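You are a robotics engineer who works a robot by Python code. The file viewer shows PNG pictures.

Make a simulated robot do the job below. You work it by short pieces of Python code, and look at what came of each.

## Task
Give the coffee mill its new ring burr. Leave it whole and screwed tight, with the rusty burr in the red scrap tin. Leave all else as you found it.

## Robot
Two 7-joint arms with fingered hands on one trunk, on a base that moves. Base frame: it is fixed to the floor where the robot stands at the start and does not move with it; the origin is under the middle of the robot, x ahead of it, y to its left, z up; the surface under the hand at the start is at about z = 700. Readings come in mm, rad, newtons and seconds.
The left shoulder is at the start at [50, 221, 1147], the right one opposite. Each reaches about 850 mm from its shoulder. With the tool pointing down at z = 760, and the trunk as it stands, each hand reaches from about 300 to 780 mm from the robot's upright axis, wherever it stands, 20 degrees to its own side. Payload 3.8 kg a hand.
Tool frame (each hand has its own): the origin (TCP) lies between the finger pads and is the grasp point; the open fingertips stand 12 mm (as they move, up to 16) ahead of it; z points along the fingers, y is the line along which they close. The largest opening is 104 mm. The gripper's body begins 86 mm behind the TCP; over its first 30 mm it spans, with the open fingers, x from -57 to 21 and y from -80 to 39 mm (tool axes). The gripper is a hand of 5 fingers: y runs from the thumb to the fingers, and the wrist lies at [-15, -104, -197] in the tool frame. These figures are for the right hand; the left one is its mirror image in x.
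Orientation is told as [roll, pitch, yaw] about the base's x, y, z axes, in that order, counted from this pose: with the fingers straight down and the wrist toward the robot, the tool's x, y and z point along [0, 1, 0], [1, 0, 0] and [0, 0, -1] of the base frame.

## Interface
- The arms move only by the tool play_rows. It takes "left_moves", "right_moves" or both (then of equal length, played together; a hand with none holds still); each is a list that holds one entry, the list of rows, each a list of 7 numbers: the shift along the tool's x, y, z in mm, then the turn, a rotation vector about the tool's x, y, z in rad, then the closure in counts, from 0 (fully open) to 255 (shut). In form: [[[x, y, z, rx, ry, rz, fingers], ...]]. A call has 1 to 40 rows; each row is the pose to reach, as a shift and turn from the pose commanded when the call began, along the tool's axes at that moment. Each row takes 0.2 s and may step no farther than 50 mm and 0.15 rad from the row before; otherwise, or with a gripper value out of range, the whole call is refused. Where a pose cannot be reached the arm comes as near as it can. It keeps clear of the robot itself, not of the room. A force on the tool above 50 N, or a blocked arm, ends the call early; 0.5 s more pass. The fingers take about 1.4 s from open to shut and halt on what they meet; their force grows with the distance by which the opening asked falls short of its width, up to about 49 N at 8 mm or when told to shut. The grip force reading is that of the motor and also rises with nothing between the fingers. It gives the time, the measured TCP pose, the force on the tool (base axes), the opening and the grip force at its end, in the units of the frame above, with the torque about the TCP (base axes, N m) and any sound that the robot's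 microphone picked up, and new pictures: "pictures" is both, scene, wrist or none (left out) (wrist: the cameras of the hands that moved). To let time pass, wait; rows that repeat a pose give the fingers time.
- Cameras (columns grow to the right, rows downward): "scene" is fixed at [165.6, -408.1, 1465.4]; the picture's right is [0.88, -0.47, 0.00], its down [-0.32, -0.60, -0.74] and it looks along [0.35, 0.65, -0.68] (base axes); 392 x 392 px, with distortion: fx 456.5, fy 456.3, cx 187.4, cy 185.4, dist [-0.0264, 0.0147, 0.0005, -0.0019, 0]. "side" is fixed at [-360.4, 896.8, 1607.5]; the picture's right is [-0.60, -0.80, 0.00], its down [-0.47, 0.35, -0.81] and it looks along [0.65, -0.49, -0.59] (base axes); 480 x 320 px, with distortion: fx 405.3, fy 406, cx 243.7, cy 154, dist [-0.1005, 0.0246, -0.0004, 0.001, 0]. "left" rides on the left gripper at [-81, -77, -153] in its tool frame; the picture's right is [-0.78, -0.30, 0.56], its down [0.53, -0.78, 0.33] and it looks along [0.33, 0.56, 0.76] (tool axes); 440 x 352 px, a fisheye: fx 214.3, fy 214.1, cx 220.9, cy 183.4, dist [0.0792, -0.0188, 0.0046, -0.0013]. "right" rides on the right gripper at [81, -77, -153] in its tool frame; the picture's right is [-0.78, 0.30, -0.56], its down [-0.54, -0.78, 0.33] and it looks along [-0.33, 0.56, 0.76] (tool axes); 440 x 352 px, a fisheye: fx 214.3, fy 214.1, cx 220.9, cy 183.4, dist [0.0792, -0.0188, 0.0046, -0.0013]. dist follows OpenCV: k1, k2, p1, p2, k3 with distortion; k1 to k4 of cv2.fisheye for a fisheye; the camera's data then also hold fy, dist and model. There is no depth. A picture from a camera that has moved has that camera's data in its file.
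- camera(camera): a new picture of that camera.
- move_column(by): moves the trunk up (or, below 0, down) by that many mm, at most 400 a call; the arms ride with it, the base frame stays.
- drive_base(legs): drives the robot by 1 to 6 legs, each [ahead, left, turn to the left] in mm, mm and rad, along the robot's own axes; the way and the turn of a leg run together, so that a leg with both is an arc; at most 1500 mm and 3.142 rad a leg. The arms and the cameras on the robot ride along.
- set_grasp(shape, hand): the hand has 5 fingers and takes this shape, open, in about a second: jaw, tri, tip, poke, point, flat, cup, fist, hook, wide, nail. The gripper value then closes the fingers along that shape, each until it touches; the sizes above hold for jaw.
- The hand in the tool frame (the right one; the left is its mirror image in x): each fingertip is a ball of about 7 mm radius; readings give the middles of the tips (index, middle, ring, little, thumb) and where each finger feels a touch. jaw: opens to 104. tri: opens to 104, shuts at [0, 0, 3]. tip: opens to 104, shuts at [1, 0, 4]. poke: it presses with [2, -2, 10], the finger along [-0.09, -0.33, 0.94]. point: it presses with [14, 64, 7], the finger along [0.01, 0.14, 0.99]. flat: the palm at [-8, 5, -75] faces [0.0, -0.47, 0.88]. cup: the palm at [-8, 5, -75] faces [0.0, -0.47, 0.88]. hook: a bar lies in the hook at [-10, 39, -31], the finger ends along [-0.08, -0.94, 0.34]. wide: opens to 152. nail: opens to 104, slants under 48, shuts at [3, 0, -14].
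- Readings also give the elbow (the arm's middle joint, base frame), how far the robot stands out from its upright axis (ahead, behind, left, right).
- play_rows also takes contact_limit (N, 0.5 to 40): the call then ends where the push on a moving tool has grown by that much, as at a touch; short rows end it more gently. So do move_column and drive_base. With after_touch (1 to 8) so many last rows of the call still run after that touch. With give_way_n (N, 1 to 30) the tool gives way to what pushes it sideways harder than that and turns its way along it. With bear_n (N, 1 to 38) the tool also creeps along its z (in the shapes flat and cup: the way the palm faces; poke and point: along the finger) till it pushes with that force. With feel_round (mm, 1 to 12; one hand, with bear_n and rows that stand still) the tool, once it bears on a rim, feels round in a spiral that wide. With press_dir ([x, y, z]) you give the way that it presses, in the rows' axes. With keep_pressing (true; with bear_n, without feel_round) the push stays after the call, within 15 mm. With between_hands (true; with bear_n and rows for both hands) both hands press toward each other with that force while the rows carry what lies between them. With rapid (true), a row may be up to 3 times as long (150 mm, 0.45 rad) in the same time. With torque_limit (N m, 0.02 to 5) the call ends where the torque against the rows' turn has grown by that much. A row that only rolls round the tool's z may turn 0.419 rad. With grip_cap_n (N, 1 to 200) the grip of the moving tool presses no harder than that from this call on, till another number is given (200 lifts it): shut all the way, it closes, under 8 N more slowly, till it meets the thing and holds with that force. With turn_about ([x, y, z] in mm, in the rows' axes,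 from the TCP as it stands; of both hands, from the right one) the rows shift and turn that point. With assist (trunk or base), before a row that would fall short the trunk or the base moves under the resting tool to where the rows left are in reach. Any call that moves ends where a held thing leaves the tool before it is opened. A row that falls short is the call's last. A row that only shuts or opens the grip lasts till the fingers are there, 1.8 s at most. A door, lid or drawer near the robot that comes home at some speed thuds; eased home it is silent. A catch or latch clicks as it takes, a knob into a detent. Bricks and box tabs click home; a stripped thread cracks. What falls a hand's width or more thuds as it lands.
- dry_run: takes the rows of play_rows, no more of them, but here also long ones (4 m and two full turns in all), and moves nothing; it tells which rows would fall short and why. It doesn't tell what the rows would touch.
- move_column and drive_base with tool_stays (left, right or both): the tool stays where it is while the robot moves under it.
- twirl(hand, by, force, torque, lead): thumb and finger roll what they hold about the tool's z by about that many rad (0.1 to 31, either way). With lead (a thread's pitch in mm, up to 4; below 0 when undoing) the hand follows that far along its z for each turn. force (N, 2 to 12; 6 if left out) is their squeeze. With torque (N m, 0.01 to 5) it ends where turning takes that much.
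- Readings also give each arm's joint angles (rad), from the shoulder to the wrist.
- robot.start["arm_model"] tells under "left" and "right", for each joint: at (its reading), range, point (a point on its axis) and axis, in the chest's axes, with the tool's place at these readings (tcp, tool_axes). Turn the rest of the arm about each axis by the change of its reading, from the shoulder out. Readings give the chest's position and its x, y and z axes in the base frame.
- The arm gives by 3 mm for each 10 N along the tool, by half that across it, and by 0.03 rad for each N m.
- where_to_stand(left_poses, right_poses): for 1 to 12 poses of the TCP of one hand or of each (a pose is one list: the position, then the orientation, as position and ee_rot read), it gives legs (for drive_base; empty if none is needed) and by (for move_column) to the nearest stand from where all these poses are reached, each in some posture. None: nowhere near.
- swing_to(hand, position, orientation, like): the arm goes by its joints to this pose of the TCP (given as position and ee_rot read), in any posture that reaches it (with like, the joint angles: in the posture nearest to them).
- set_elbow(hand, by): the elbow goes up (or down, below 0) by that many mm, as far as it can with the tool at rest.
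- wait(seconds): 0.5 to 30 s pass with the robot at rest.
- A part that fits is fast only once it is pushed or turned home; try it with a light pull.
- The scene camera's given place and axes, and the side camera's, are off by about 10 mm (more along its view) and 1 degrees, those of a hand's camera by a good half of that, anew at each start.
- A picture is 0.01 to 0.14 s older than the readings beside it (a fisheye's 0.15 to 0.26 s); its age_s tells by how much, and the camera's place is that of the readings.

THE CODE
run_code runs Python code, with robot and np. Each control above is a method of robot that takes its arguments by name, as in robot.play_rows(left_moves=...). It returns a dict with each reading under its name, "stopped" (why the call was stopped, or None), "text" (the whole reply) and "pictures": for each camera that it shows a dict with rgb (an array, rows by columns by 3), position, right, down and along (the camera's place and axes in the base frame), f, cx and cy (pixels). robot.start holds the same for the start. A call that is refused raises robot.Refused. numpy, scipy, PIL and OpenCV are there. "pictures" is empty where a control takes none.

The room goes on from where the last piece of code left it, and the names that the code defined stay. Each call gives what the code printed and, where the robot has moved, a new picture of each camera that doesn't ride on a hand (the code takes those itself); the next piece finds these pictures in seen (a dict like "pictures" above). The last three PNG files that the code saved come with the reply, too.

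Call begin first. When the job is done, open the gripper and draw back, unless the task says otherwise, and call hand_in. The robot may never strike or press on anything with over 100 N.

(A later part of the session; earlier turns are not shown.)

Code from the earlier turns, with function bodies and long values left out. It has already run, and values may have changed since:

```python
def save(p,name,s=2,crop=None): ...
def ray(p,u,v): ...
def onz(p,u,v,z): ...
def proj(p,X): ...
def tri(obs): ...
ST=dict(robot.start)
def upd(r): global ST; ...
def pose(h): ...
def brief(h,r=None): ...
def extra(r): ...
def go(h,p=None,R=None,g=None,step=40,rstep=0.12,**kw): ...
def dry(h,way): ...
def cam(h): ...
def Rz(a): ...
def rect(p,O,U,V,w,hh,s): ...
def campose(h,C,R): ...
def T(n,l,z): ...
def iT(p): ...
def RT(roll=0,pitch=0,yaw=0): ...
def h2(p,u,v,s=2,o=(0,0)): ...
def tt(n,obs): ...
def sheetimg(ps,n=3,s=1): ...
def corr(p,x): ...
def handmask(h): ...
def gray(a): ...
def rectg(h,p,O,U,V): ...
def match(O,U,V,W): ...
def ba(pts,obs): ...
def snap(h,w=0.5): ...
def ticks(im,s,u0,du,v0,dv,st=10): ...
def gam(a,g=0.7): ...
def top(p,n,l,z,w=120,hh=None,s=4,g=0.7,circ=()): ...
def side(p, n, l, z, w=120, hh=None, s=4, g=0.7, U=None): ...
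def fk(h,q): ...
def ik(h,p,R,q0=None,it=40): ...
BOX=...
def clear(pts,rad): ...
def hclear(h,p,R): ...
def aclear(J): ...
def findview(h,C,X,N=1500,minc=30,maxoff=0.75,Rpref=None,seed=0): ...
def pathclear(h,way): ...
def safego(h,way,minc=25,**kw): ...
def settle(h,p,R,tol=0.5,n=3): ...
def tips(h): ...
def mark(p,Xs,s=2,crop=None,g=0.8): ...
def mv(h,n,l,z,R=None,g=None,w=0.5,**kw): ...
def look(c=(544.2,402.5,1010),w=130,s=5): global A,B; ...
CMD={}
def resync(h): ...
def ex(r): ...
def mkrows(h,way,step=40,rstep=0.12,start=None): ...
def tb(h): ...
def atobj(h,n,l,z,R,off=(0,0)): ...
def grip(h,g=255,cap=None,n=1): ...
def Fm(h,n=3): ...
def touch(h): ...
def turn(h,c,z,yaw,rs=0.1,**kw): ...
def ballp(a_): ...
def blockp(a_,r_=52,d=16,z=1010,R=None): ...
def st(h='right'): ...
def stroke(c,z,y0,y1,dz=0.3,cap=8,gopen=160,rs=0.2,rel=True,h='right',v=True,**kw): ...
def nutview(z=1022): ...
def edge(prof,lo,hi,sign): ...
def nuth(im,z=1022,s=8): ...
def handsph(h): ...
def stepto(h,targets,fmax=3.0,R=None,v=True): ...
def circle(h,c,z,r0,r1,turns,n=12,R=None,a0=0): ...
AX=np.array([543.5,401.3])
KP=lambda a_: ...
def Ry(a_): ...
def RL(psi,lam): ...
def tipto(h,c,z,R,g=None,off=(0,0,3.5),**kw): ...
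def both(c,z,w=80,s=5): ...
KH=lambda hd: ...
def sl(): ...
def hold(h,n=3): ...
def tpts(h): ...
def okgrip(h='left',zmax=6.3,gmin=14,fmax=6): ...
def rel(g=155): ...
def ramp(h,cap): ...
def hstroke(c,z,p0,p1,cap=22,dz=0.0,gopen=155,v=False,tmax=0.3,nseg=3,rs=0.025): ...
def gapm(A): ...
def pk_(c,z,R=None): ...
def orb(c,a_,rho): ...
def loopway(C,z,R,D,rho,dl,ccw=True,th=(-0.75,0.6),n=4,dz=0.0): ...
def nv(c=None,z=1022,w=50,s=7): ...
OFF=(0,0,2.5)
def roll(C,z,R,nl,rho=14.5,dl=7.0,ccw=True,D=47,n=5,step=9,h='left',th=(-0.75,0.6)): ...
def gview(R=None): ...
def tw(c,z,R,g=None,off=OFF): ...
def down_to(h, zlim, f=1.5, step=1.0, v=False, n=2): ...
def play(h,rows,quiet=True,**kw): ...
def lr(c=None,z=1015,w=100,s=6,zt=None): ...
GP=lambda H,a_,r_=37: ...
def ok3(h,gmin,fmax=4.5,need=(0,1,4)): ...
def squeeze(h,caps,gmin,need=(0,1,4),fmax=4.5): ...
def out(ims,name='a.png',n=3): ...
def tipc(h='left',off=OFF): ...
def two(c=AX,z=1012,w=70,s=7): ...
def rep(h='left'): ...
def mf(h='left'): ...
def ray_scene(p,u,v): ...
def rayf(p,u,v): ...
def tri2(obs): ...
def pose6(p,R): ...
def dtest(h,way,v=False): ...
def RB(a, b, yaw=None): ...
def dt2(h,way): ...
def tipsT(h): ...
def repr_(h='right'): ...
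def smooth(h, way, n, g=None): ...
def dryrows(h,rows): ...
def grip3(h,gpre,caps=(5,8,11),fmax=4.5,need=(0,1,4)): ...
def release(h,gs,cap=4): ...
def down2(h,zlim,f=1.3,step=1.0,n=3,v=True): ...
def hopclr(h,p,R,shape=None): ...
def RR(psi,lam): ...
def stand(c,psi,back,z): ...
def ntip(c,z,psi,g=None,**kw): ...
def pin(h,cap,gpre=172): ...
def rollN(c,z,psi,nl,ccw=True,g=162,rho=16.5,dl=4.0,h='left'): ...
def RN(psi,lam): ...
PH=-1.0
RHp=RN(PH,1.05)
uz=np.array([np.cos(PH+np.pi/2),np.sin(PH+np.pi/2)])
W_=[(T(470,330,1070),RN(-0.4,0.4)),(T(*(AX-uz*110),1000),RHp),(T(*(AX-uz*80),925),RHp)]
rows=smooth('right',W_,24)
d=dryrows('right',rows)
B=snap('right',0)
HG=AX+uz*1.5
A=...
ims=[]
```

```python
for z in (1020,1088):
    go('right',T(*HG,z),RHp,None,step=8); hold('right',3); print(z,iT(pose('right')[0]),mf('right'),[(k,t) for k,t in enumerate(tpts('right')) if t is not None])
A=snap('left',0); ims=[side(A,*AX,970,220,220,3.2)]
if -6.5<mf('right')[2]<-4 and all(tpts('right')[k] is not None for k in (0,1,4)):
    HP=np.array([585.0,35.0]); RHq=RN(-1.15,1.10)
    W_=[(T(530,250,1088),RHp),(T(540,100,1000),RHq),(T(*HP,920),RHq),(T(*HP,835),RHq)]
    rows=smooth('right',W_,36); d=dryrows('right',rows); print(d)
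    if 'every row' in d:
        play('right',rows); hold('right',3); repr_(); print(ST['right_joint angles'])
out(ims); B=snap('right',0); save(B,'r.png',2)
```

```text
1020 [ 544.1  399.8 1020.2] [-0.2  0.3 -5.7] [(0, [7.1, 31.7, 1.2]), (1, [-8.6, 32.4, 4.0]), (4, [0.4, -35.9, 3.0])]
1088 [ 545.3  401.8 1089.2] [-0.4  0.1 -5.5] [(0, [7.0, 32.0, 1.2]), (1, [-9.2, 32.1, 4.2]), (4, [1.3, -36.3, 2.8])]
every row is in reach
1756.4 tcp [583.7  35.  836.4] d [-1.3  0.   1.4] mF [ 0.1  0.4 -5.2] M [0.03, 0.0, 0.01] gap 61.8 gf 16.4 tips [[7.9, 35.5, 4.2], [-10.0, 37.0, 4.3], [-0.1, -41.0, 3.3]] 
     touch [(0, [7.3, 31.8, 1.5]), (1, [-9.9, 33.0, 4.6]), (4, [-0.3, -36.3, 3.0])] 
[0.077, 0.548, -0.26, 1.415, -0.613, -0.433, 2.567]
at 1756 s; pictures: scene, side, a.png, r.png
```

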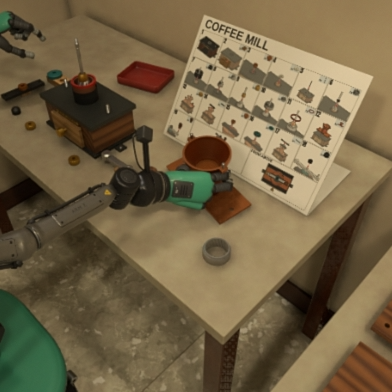

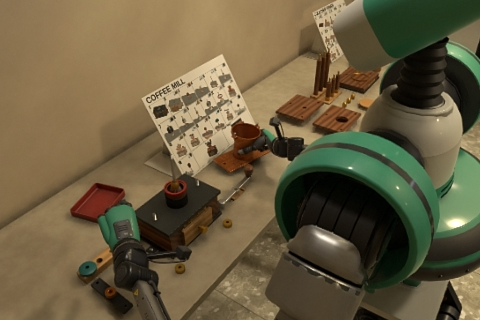

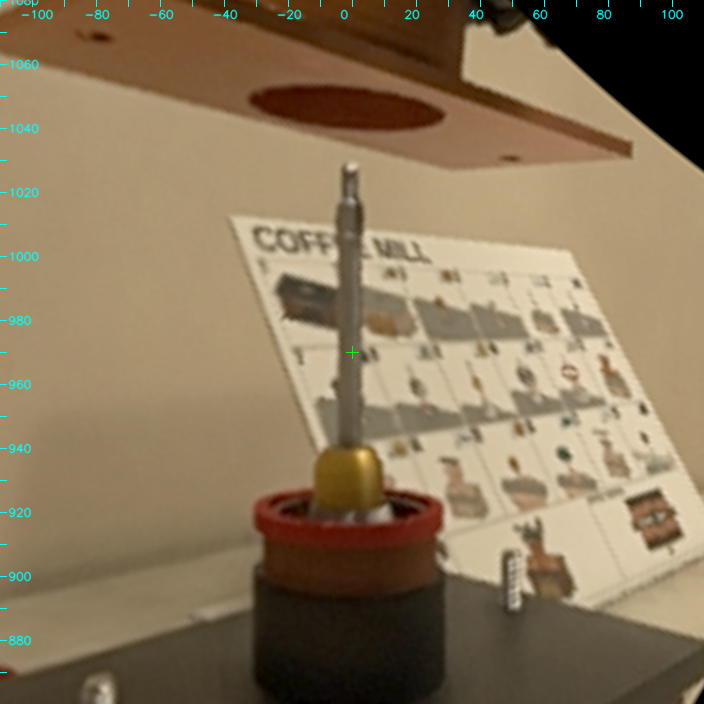

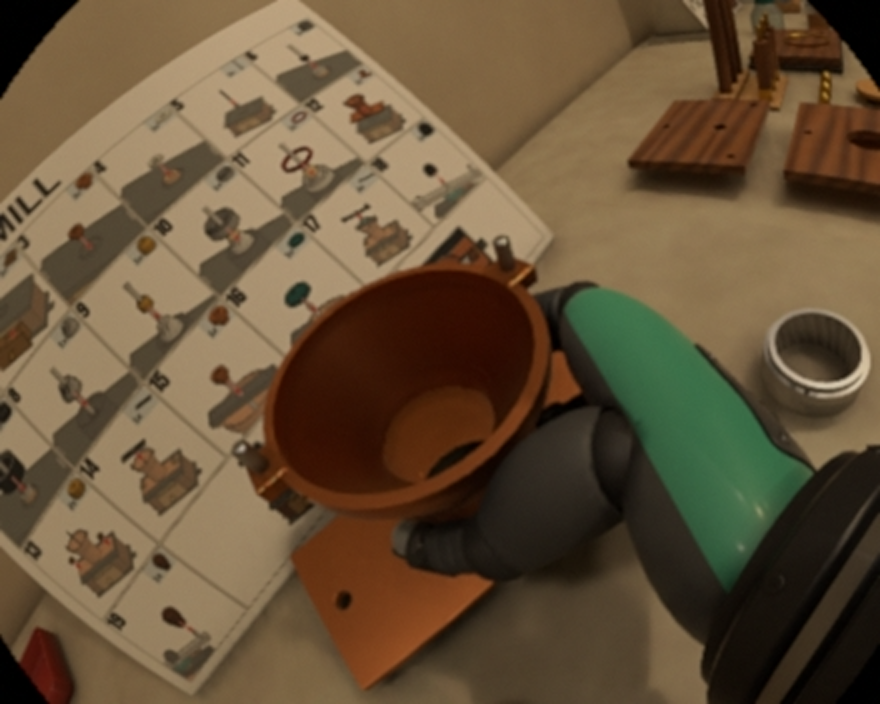

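```python
go('right',T(*HP,827),RHq,None,step=3)
down2('right',810,f=5.6,step=1.5); repr_(); HOPP=dict(tcp=iT(pose('right')[0]),cmd=iT(CMD['right'][0]),R=RHq,B=snap('right',0))
if mf('right')[2]>-1.5:
    release('right',(85,50,0),cap=5); repr_()
    uq=np.array([np.cos(-1.15+np.pi/2),np.sin(-1.15+np.pi/2)]); z_=CMD['right'][0][2]
    W_=[(T(*(HP-uq*30),z_+8),RHq),(T(*(HP-uq*75),z_+60),RHq),(T(*(HP-uq*90),z_+150),RHq)]
    rows=smooth('right',W_,20); d=dryrows('right',rows); print(d)
    if 'every row' in d: play('right',rows); hold('right',1); repr_()
B=snap('right',0); save(B,'r.png',2)
```

```text
touch: cmd z 819.5 F [-0.3 -0.9  2.7] F0 -4.69 [(827.1, -4.42), (824.6, -4.5), (824.1, -2.64), (823.4, 0.86), (822.5, 2.71)]
1762.8 tcp [581.6  34.  822.5] d [-3.4 -1.   3. ] mF [-0.3 -0.9  2.7] M [-0.17, -0.1, -0.02] gap 60.8 gf 16.3 tips [[9.5, 36.2, 3.7], [-7.6, 36.5, 3.9], [0.9, -40.8, 3.0]] 
     touch [(0, [9.1, 33.3, 0.2]), (1, [-8.0, 33.3, 3.8]), (4, [0.9, -36.0, 3.5])] 
1771.2 tcp [582.9  34.6 821.6] d [-2.1 -0.4  2.1] mF [-0.4 -0.1 -0.1] M [0.01, -0.01, -0.04] gap 98.7 gf 0.1 tips [[8.8, 58.0, 2.8], [-9.6, 58.6, 4.7], [0.9, -60.0, 2.1]] 
     touch [] 
every row is in reach
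1776.1 tcp [501.7  -2.6 971. ] d [-1.1 -0.8  1.5] mF [ 0.4 -0.5  0.1] M [-0.02, -0.02, 0.03] gap 97.5 gf 0.0 tips [[9.2, 58.9, 3.5], [-9.6, 58.6, 4.7], [0.9, -60.0, 2.1]] 
     touch []
at 1776 s; pictures: scene, side, r.png
```

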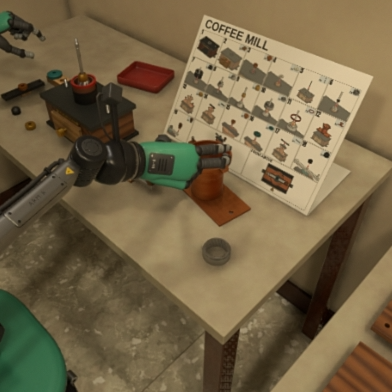

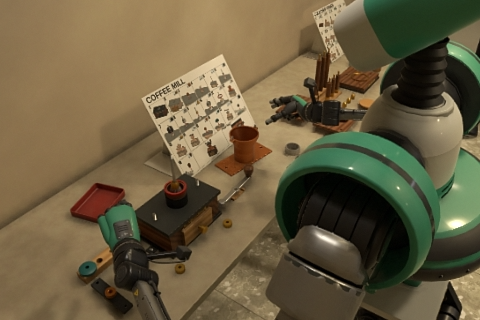

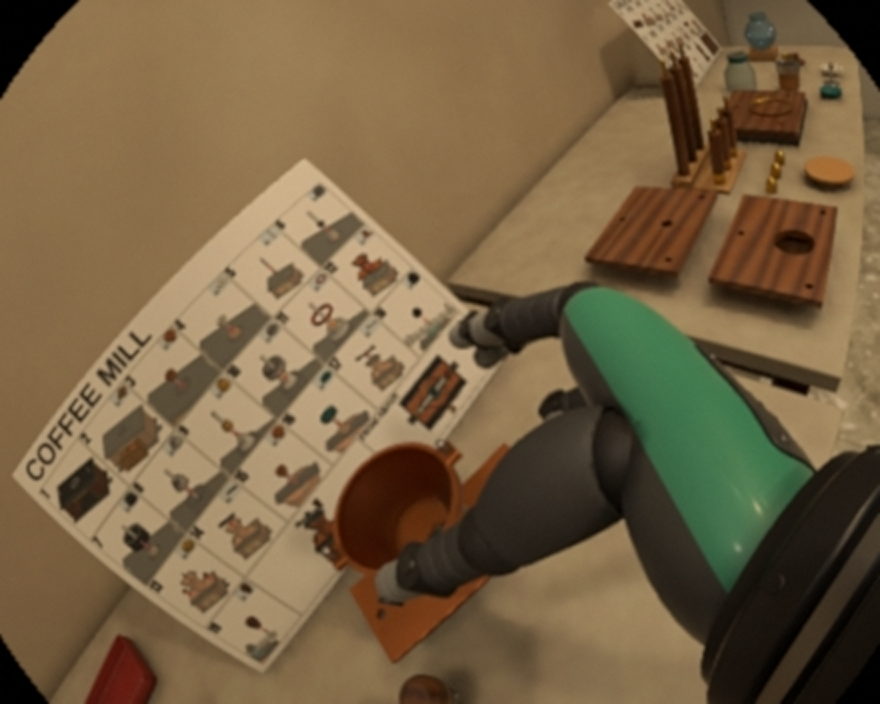

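```python
BOX['hop']=([510,368,870],[577,435,945]); BOX['hopp']=([530,-70,775],[640,140,895])
BOX['base']=([475,295,770],[613,510,878]); BOX['studs']=([538,312,870],[550,492,895])
rows=smooth('left',[tw((520,455),935,RL(-1.9,1.15))[:2]],18); d=dryrows('left',rows); print(d); print(pathclear('left',[tw((520,455),935,RL(-1.9,1.15))]))
W_=[(T(590,470,1000),RT(0,-0.1,-0.1))]
rows=smooth('left',[(T(580,560,1000),RT(0,-0.4,-0.3))]+W_,16); d=dryrows('left',rows); print(d)
A0=snap('left',0)
play('left',rows); hold('left',1); A=snap('left'); print(iT(A['position']))
out([side(A0,*AX,910,90,80,8),top(A,*AX,923,90,80,8,circ=(29.5,))]); save(A,'l.png',2)
```

```text
every row is in reach
clear hand -6 hop arm 148 base ikerr 0.002
(np.float64(-6.127092003456482), np.float64(148.2196493916915), np.float64(0.0019364205629750853))
every row is in reach
[ 482.8  398.6 1142.5]
at 1783 s; pictures: scene, side, a.png, l.png
```

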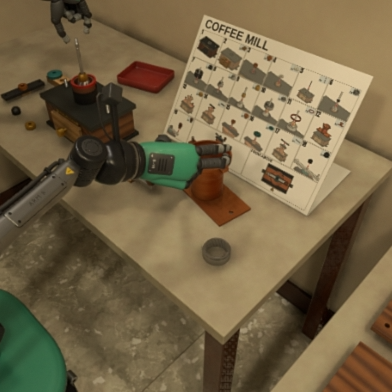

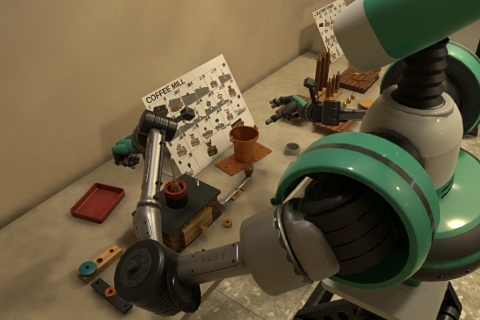

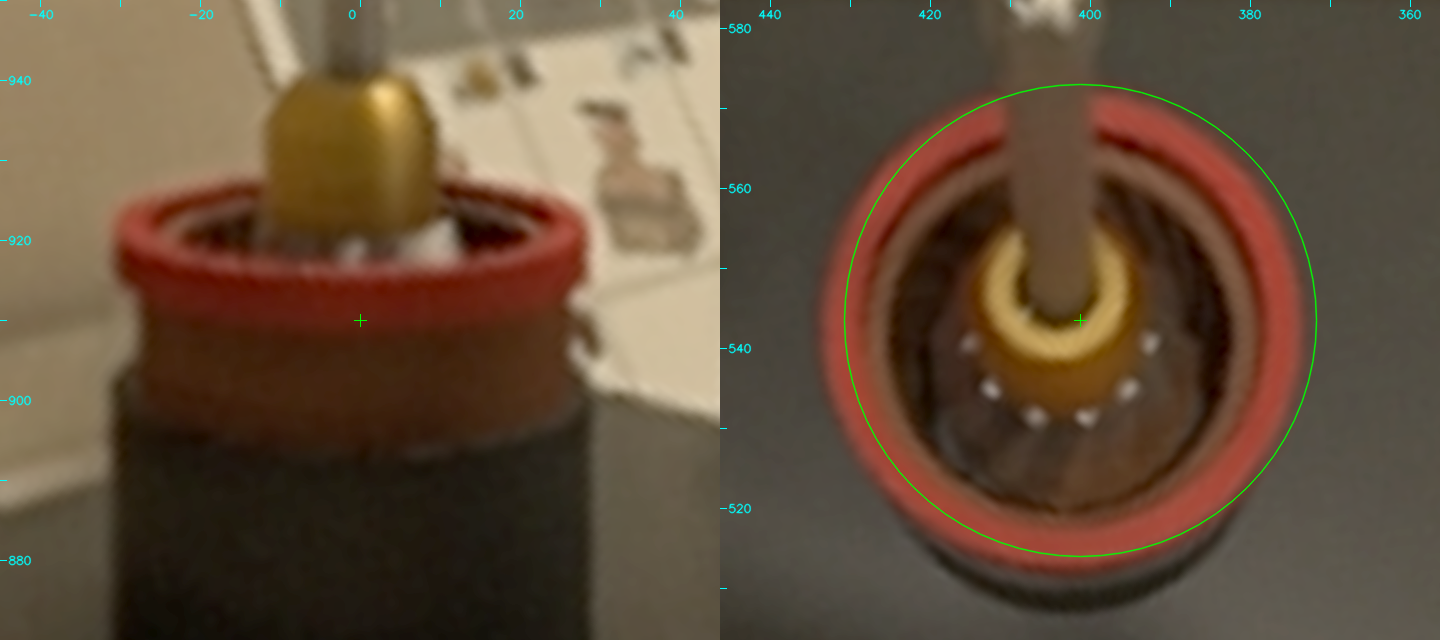

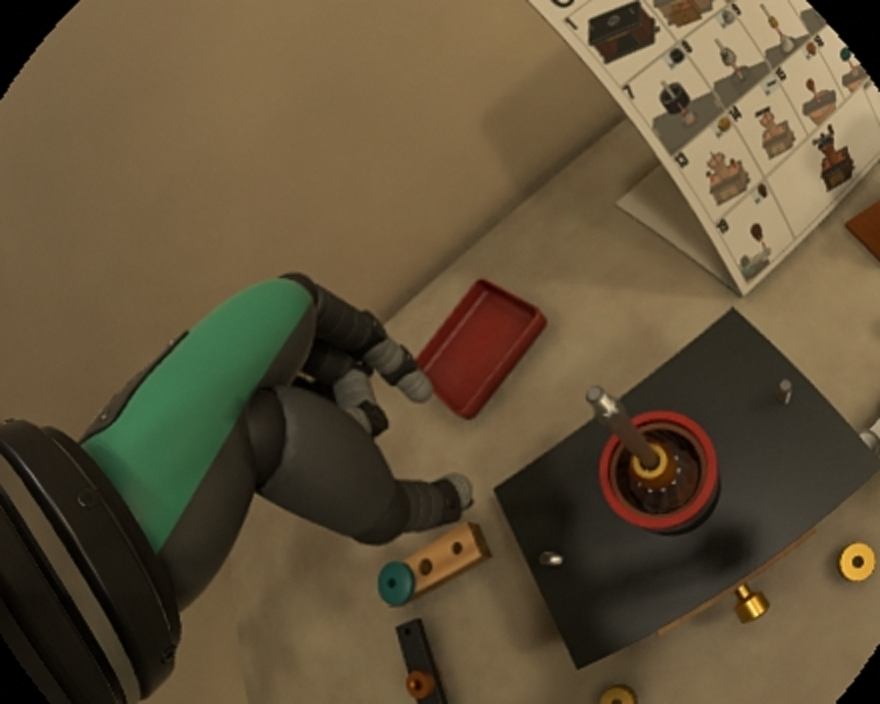

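```python
VSR=(T(535,218,950),RT(-0.1,-0.85,0.6))
rows=smooth('right',[(T(480,80,1000),RT(0,-0.3,0.0)),VSR],26,g=200); d=dryrows('right',rows); print(d)
if 'every row' in d: play('right',rows); hold('right',1)
def LNat(psi,lam): return RT(0,0,psi)@Ry(-lam)
RG=LNat(0.0,0.55); GC=np.array([543.5,402.0])
W_=[tw((560,490),990,LNat(-0.05,0.3))[:2],tw((543.5,460),950,RG)[:2],tw(GC,938,RG)[:2]]
rows=smooth('left',W_,22,g=60); d=dryrows('left',rows); print(d)
if 'every row' in d:
    play('left',rows); hold('left',2); rep(); print(ST['left_joint angles'])
A=snap('left'); B=snap('right',0); out([top(A,*AX,922,110,110,6,circ=(29.75,)),side(B,*AX,970,165,165,4)]); print(iT(A['position']),iT(B['position']),[tipsT('left')[i] for i in (0,4)])
```

```text
every row is in reach
every row is in reach
1797.4 tip [542.9 402.2 939.8] d [-0.6  0.2  1.8] F [0.3 0.6 0.5] M [-0. -0.  0.] gap 82.6 gf 0.0 I [0.3, 45.9, 3.9] T [-0.5, -48.0, 2.8] touch [] 
[0.658, 0.501, -0.826, 1.691, 0.614, -0.949, 1.019]
[ 460.5  410.2 1113.4] [350.4 214.6 988.6] [array([588.8, 401.8, 938.7]), array([494.9, 401.6, 939.4])]
at 1798 s; pictures: scene, side, a.png
```

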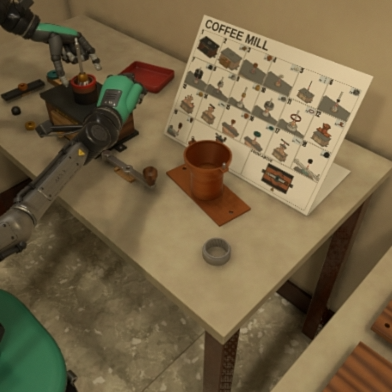

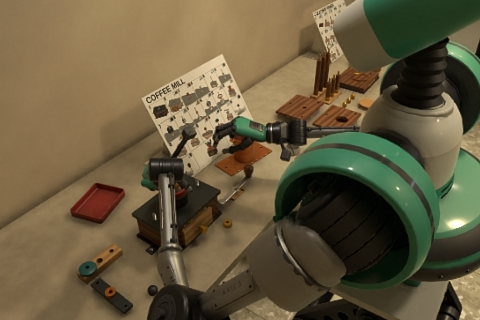

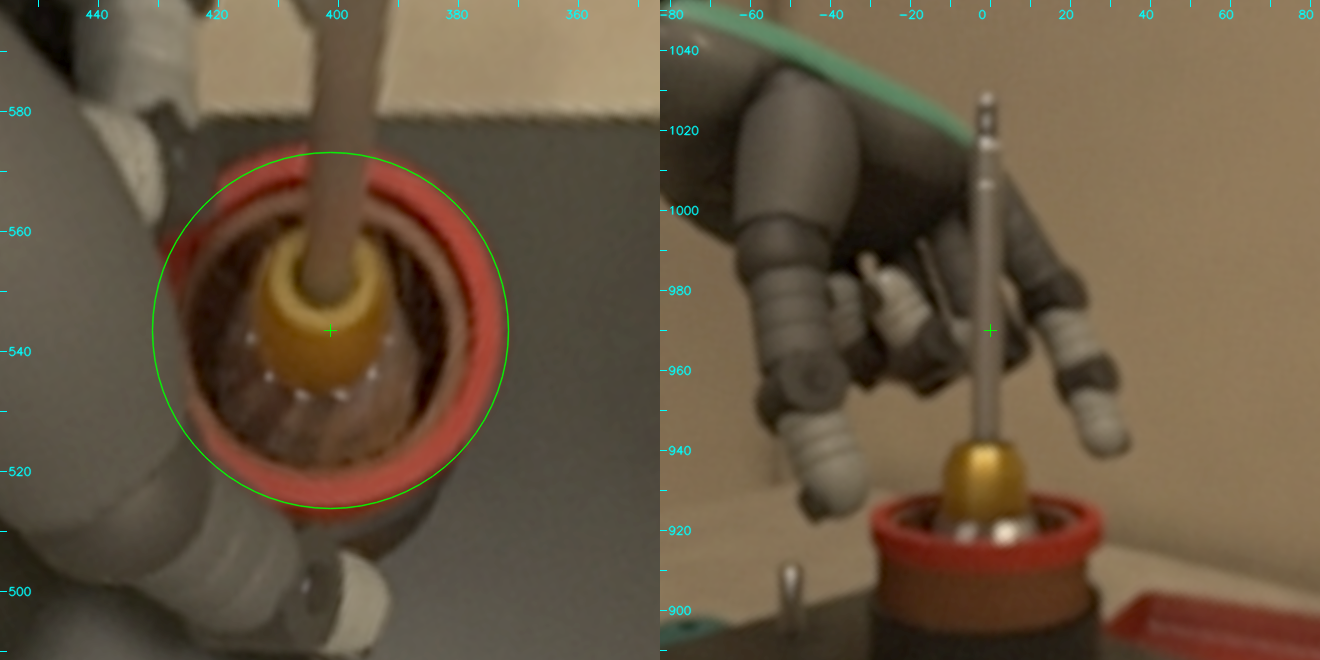

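```python
GC=np.array([544.2,403.2])
def lt(c,z,R,g=None,**kw): return tipto('left',c,z,R,g,off=OFF,**kw)
lt(GC,926,RG,80,step=4); lt(GC,917.5,RG,80,step=3); hold('left',3); rep()
ims=[side(snap('right',0),*AX,920,110,70,6)]
PW=59
if np.linalg.norm(mf())<2:
    play('left',[[0,0,0,0,0,0,95]],grip_cap_n=4); play('left',[[0,0,0,0,0,0,255]],grip_cap_n=4); hold('left',3); rep()
    ims.append(side(snap('right',0),*AX,920,110,70,6)); t=tpts('left')
    if t[0] is not None and t[4] is not None and np.linalg.norm(mf())<4:
        GSK=dict(tip=tipc(),touch=t)
        lt(GC,926,RG,step=1.5); hold('left',4); rep(); print(mf()); ims.append(side(snap('right',0),*AX,920,110,70,6)); ims.append(top(snap('left',0),*AX,930,110,70,6))
out(ims,n=2)
```

```text
1800.9 tip [546.  405.1 919.2] d [1.8 1.9 1.7] F [-0.3  0.5 -0.7] M [ 0.  0. -0.] gap 75.7 gf 0.1 I [-0.1, 42.5, 4.3] T [-0.3, -44.4, 3.3] touch [] 
1803.9 tip [546.2 405.3 919.2] d [2.  2.1 1.7] F [0.3 0.3 1.2] M [-0.  0.  0.] gap 53.6 gf 4.1 I [-0.3, 32.6, 3.9] T [0.4, -38.0, 2.7] touch [(0, [-1.5, 26.6, 4.3]), (4, [1.4, -32.1, 3.0])] 
1806.4 tip [544.6 404.1 928.5] d [0.4 0.9 2.5] F [-0.  -0.4  0.3] M [0. 0. 0.] gap 53.6 gf 4.1 I [-0.3, 32.6, 3.9] T [0.4, -38.0, 2.7] touch [(0, [-0.9, 26.9, 4.2]), (4, [0.2, -32.4, 2.6])] 
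[ 0.   0.3 -0.1]
at 1806 s; pictures: scene, side, a.png
```

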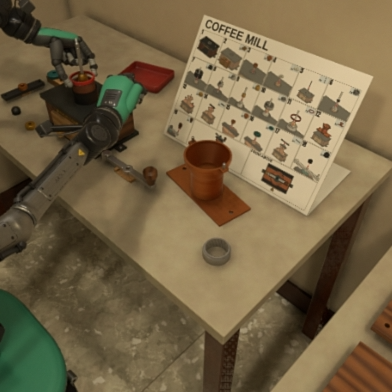

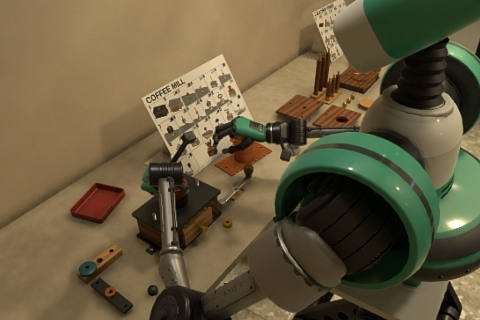

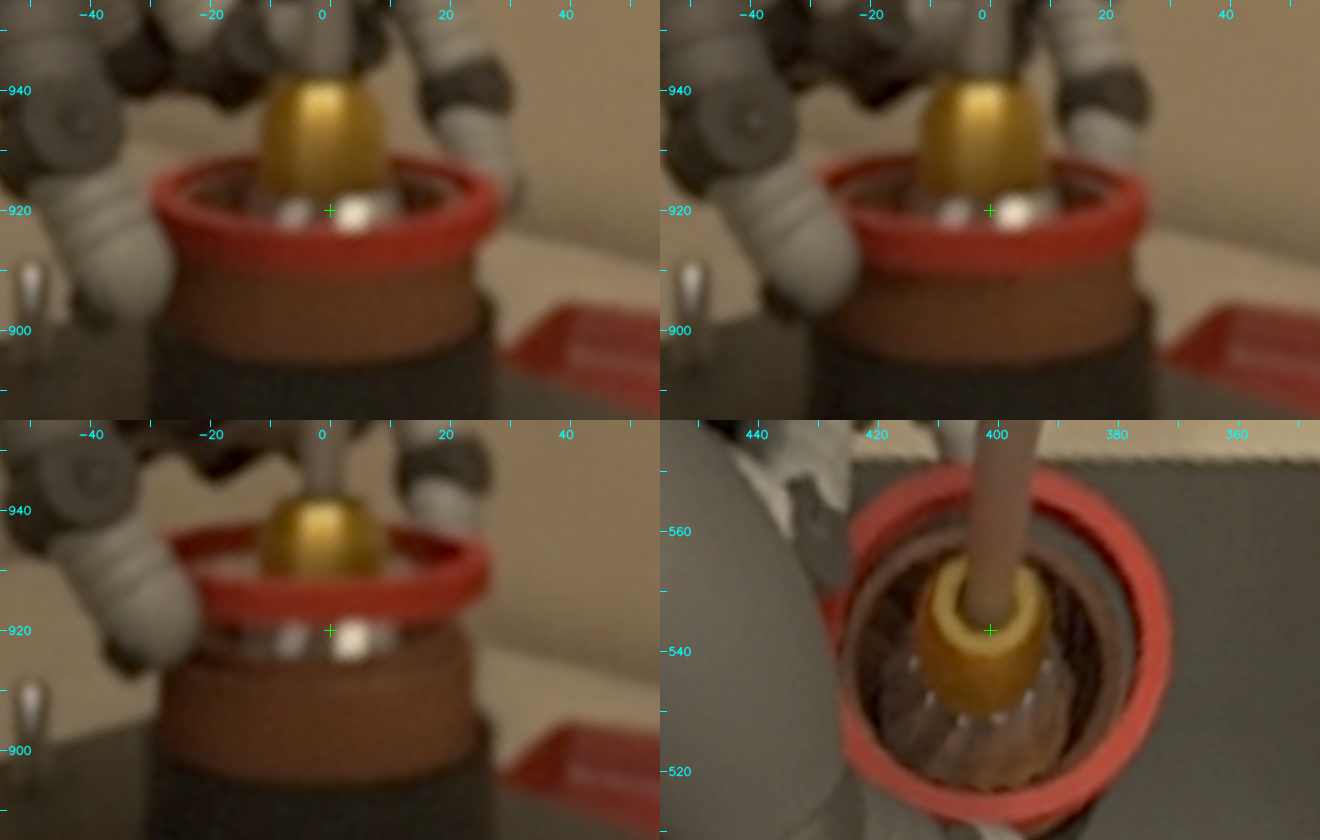

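```python
play('left',[[0,0,0,0,0,0,255]]*2,grip_cap_n=5)
play('left',smooth('left',[tw(GC+[1,0],1048,RG)[:2]],14)); hold('left',1); rep()
GP_=np.array([616.5,605.0])
W_=[tw((580,520),1048,RG)[:2],tw(GP_,930,RG)[:2],tw(GP_,815,RG)[:2]]
rows=smooth('left',W_,28); d=dryrows('left',rows); print(d)
if 'every row' in d and tpts('left')[4] is not None:
    play('left',rows); hold('left',3); rep()
A=snap('left',0); out([top(A,614.5,610,800.5,110,110,6),top(A,614.5,610,818,110,110,6)])
```

```text
1810.7 tip [ 545.9  403.2 1051.1] d [0.7 0.  3.1] F [-0.5  0.1 -0.2] M [ 0.  0. -0.] gap 53.4 gf 5.0 I [-0.1, 30.4, 4.4] T [-0.4, -37.7, 2.3] touch [(0, [-1.0, 26.4, 4.7]), (4, [0.1, -33.2, 2.8])] 
every row is in reach
1817.3 tip [617.4 604.  818.5] d [ 0.9 -1.   3.5] F [-0.3  0.4  0.4] M [-0.  0.  0.] gap 52.4 gf 4.7 I [-0.1, 30.4, 4.4] T [-0.4, -37.7, 2.3] touch [(0, [-0.6, 25.9, 2.9]), (4, [0.4, -31.5, 1.5])]
at 1817 s; pictures: scene, side, a.png
```

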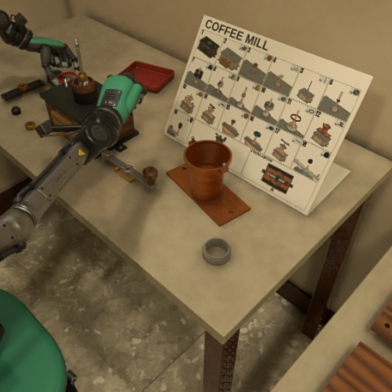

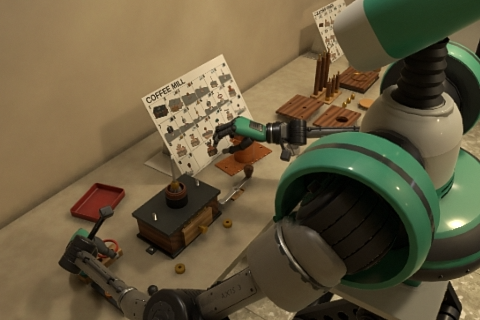

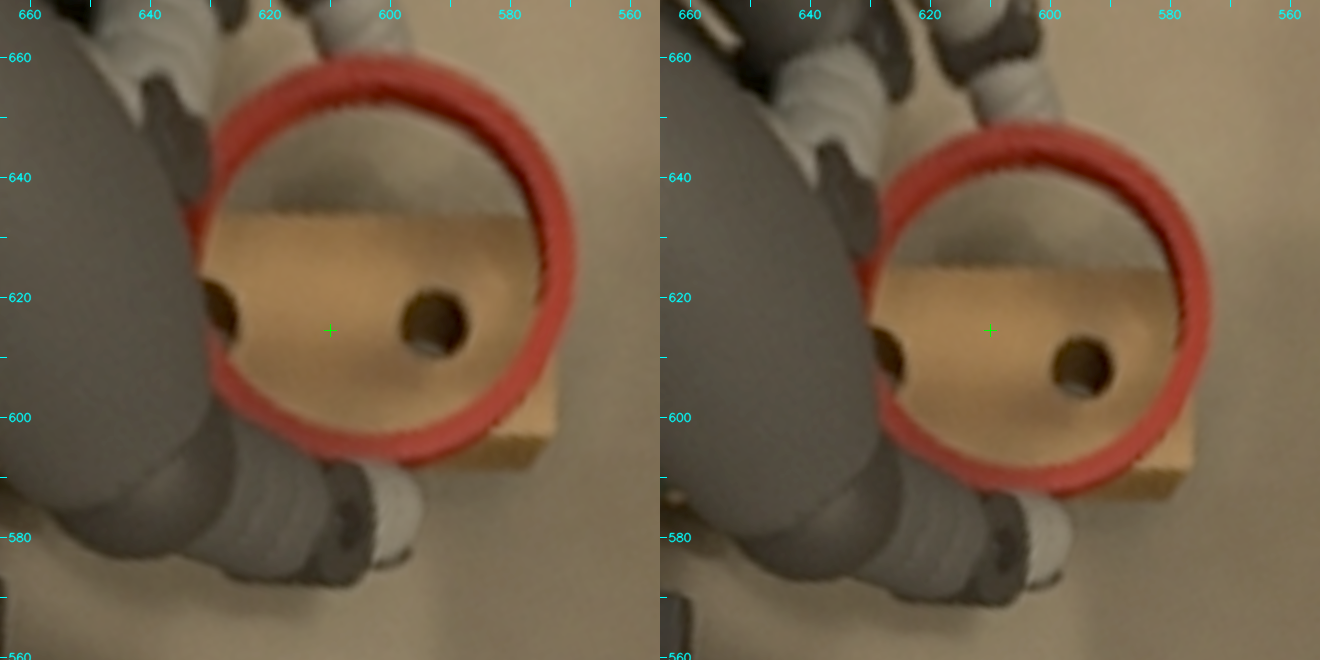

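```python
GP_=np.array([616.0,606.0])
lt(GP_,805,RG,step=3); down2('left',797,f=0.9,n=4); rep(); GSKP=dict(tip=tipc(),cmdp=CMD['left'][0].copy())
release('left',(100,70),cap=3); rep()
lt(GP_,850,RG,step=6); hold('left',1); A=snap('left'); ims=[top(A,614.5,610,807,110,110,5)]
W_=[tw((660,580),930,RG)[:2],tw((740,540),900,LNat(0.0,0.4))[:2]]
rows=smooth('left',W_,16); d=dryrows('left',rows); print(d)
if 'every row' in d: play('left',rows); hold('left',1)
A2=snap('left'); ims+=[top(A,800,495,800,220,220,2.5),top(A2,800,495,800,220,220,2.5)]; out(ims); print(iT(A['position']),iT(A2['position']),ST['left_joint angles'])
```

```text
touch: cmd z 802.1 F [-0.5  0.1  1.4] F0 -0.03 [(808.6, -0.22), (808.0, -0.03), (806.2, -0.04), (805.2, -0.04), (804.3, 1.42)]
1825.0 tip [617.1 606.5 802.2] d [1.  0.5 2.2] F [0.2 0.2 2.2] M [ 0.1 -0.   0. ] gap 52.5 gf 4.5 I [-0.1, 30.4, 4.4] T [0.0, -37.6, 3.6] touch [(0, [-0.8, 25.8, 2.9]), (3, [47.9, 11.4, -40.5]), (4, [0.2, -31.8, 1.9])] 
1828.3 tip [617.1 606.9 803.3] d [1.1 0.9 3.3] F [ 0.1 -0.   3.8] M [ 0.2 -0.1  0. ] gap 75.5 gf 0.0 I [0.1, 45.1, 3.8] T [-0.1, -45.8, 2.7] touch [(3, [44.4, 11.3, -41.0])] 
left hand would fall short: row 14, 15, 16 (row 14: the arm is stretched; short by 10.0 mm and 0.017 rad; the last pose is in reach with the trunk moved by -150.0 mm; with assist the robot looks for a place from which the rows are in reach)
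[ 533.5  613.6 1024.9] [ 533.5  613.5 1024.9] [0.661, 0.579, -0.62, 1.091, 1.258, -0.726, 0.133]
at 1832 s; pictures: scene, side, a.png
```

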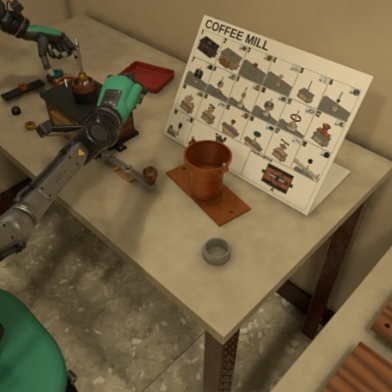

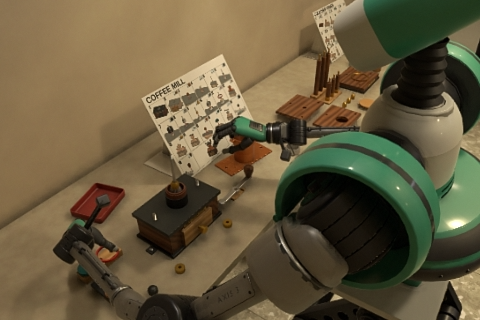

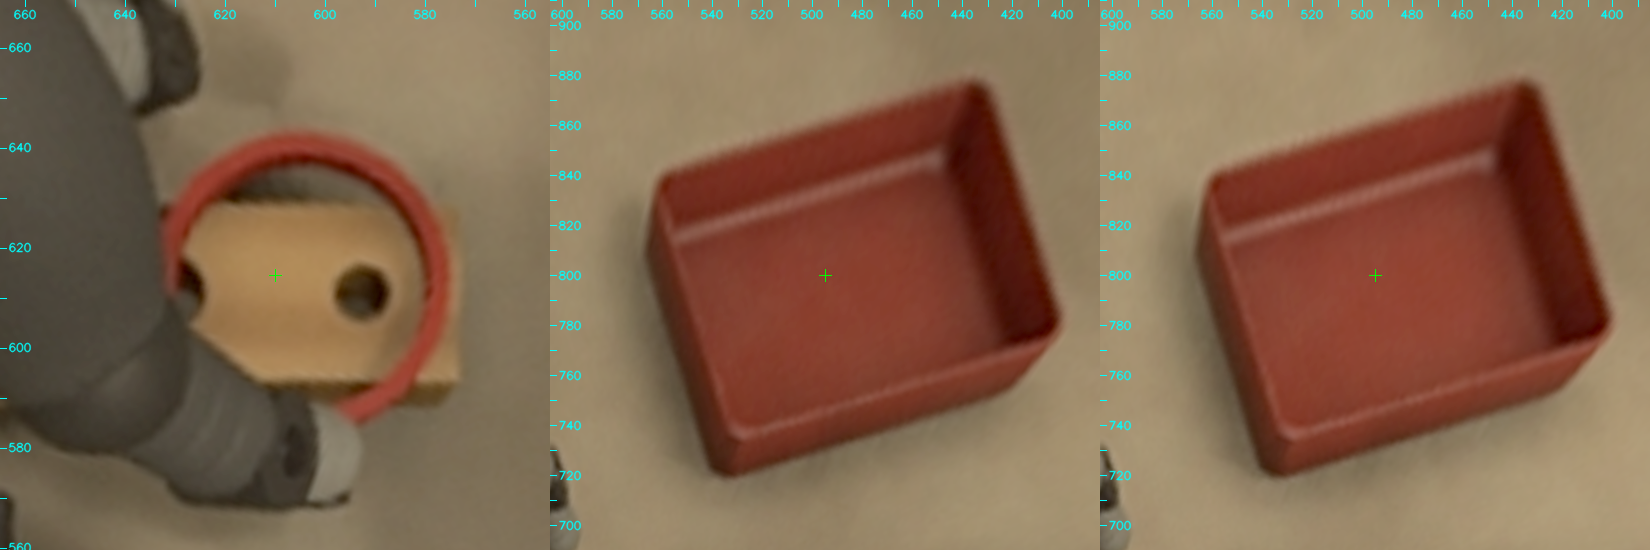

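```python
for c in ((800,485),(785,490)):
  for psi in (0,0.3):
    p_,R_,_=tw(c,793,LNat(psi,0.55)); print(c,psi,robot.where_to_stand(left_poses=[pose6(p_,R_)])['text'].replace('\n',' '))
W_=[tw((600,640),930,LNat(-0.1,0.3))[:2],(T(650,740,900),RT(0,0,-0.2))]
rows=smooth('left',W_,14); d=dryrows('left',rows); print(d)
if 'every row' in d: play('left',rows); hold('left',1)
A=snap('left'); out([top(A,600,640,808,220,260,3)]); print(iT(A['position']))
```

```text
(800, 485) 0 legs: [[75.0, 0.0, 0.0]] by: -300.0
(800, 485) 0.3 legs: [[75.0, 0.0, 0.0]] by: -300.0
(785, 490) 0 legs: [[75.0, 0.0, 0.0]] by: -300.0
(785, 490) 0.3 legs: [[75.0, 0.0, 0.0]] by: -200.0
every row is in reach
[ 554.7  673.6 1052.3]
at 1836 s; pictures: scene, side, a.png
```

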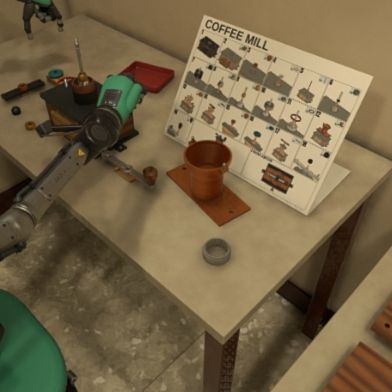

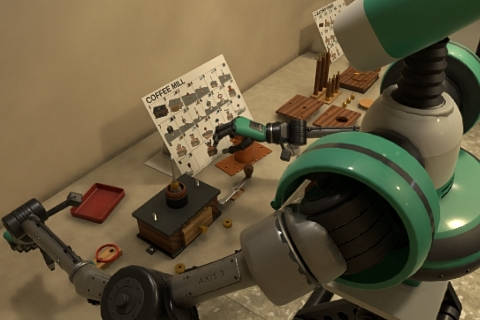

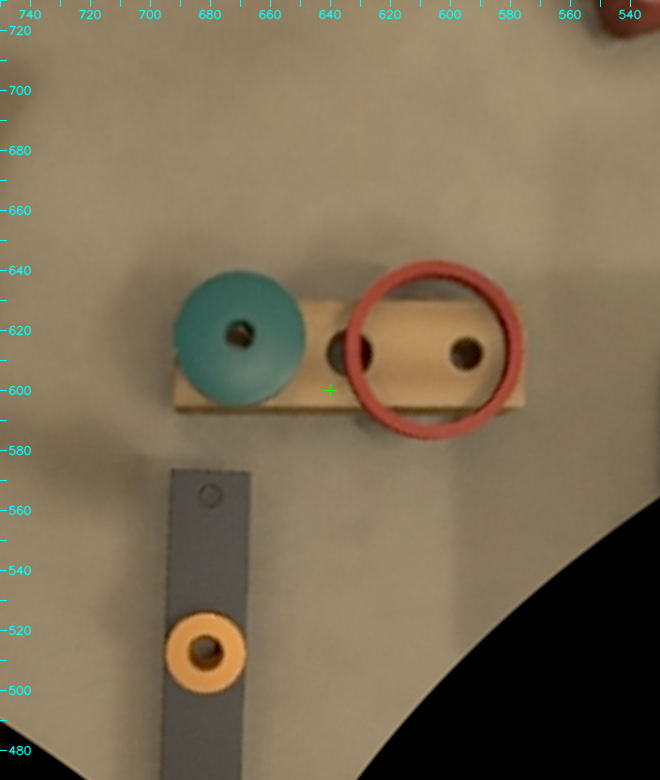

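```python
TEAL=(617.5,670.0); GASK=(613.5,605.5)
GC=np.array([542.5,402.0])
W_=[tw((590,600),980,LNat(-0.1,0.3))[:2],tw((543.5,470),955,RG)[:2],tw(GC,938,RG)[:2]]
rows=smooth('left',W_,24,g=75); d=dryrows('left',rows); print(d)
play('left',rows); hold('left',1)
lt(GC,920,RG,85,step=4); lt(GC,908.3,RG,85,step=3); hold('left',3); rep()
ims=[side(snap('right',0),*AX,920,110,70,6),top(snap('left',0),*AX,915,110,70,6)]
PW=54
if np.linalg.norm(mf())<2 and pin('left',10,gpre=105):
    rep(); OLD=dict(tip=tipc(),touch=tpts('left'))
    lt(GC,914,RG,step=1.5); hold('left',4); rep(); print(mf()); ims.append(side(snap('right',0),*AX,920,110,70,6)); ims.append(top(snap('left',0),*AX,920,110,70,6))
out(ims,n=2)
```

```text
every row is in reach
1844.3 tip [543.2 401.6 910.2] d [ 0.7 -0.4  1.9] F [ 0.1 -0.   1. ] M [ 0. -0.  0.] gap 69.8 gf 0.0 I [0.4, 42.2, 4.5] T [0.6, -43.1, 2.3] touch [] 
1848.8 tip [543.2 401.7 910.3] d [ 0.7 -0.3  2. ] F [ 0.5 -0.3  1. ] M [ 0.  0. -0.] gap 47.5 gf 10.6 I [0.1, 31.4, 4.5] T [0.4, -31.7, 2.6] touch [(0, [1.9, 26.7, 4.1]), (4, [0.9, -26.6, 2.6])] 
1851.0 tip [542.2 401.4 916.9] d [-0.3 -0.6  2.9] F [ 0.8 -0.1 -1.8] M [-0. -0.  0.] gap 47.4 gf 10.0 I [0.1, 31.4, 4.5] T [0.4, -31.7, 2.6] touch [(0, [0.7, 27.4, 3.9]), (4, [0.8, -25.8, 2.8])] 
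[ 0.1  0.  -1.2]
at 1851 s; pictures: scene, side, a.png
```

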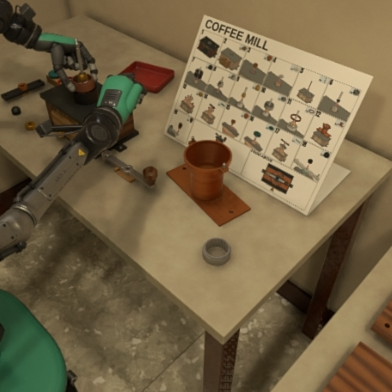

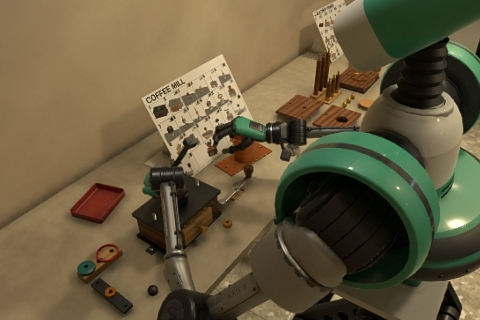

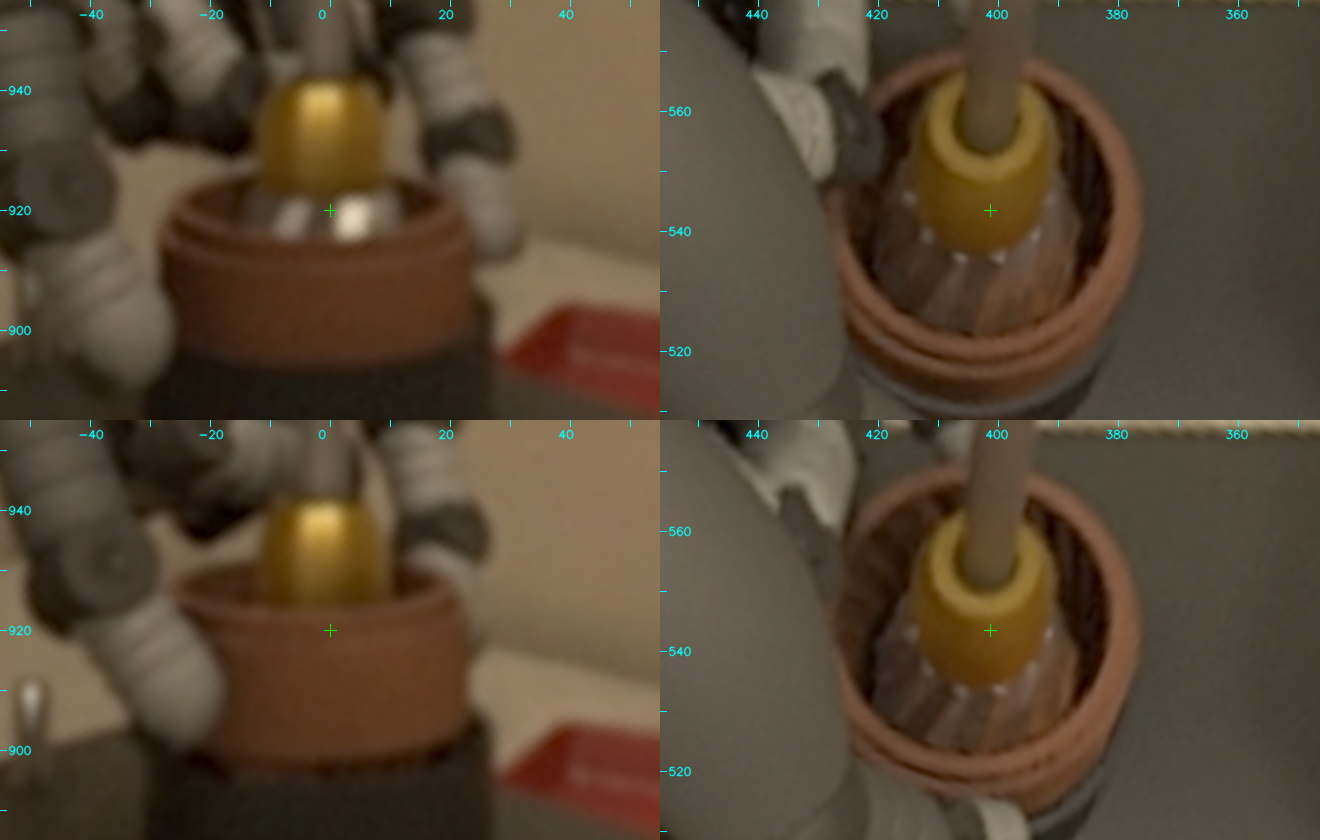

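```python
lt(GC,930,RG,step=2.5); hold('left',3); print(mf()); ims=[side(snap('right',0),*AX,920,110,80,6)]
if mf()[2]>-2.2:
    play('left',smooth('left',[tw(GC+[0.5,0],1052,RG)[:2]],16)); hold('left',3); rep()
    ims.append(side(snap('right',0),*AX,920,110,80,6))
    OP=np.array([590.0,790.0])
    W_=[tw((560,520),1052,RG)[:2],tw((590,700),960,RG)[:2],tw(OP,880,RG)[:2],tw(OP,803,RG)[:2]]
    rows=smooth('left',W_,34); d=dryrows('left',rows); print(d)
    if 'every row' in d and tpts('left')[4] is not None:
        play('left',rows); hold('left',3); rep(); print(ST['left_joint angles'])
        ims.append(top(snap('left',0),*OP,790,110,80,6))
out(ims,n=3)
```

```text
[-0.3  0.1 -1.4]
1857.8 tip [ 541.7  401.5 1054. ] d [-1.3 -0.5  2. ] F [ 0.1  0.1 -0.8] M [0. 0. 0.] gap 47.1 gf 10.4 I [0.1, 31.4, 4.5] T [0.4, -31.7, 2.6] touch [(0, [1.4, 27.1, 4.0]), (4, [0.1, -25.9, 2.9])] 
every row is in reach
1865.8 tip [591.1 788.5 805.4] d [ 1.1 -1.5  2.4] F [-0.7 -0.4 -1.4] M [-0.  0.  0.] gap 47.0 gf 9.5 I [0.1, 31.4, 4.5] T [0.4, -31.7, 2.6] touch [(0, [1.0, 26.6, 3.4]), (4, [1.0, -26.0, 2.6])] 
[0.958, 0.515, -0.34, 0.147, 1.593, -0.955, -0.836]
at 1866 s; pictures: scene, side, a.png
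```

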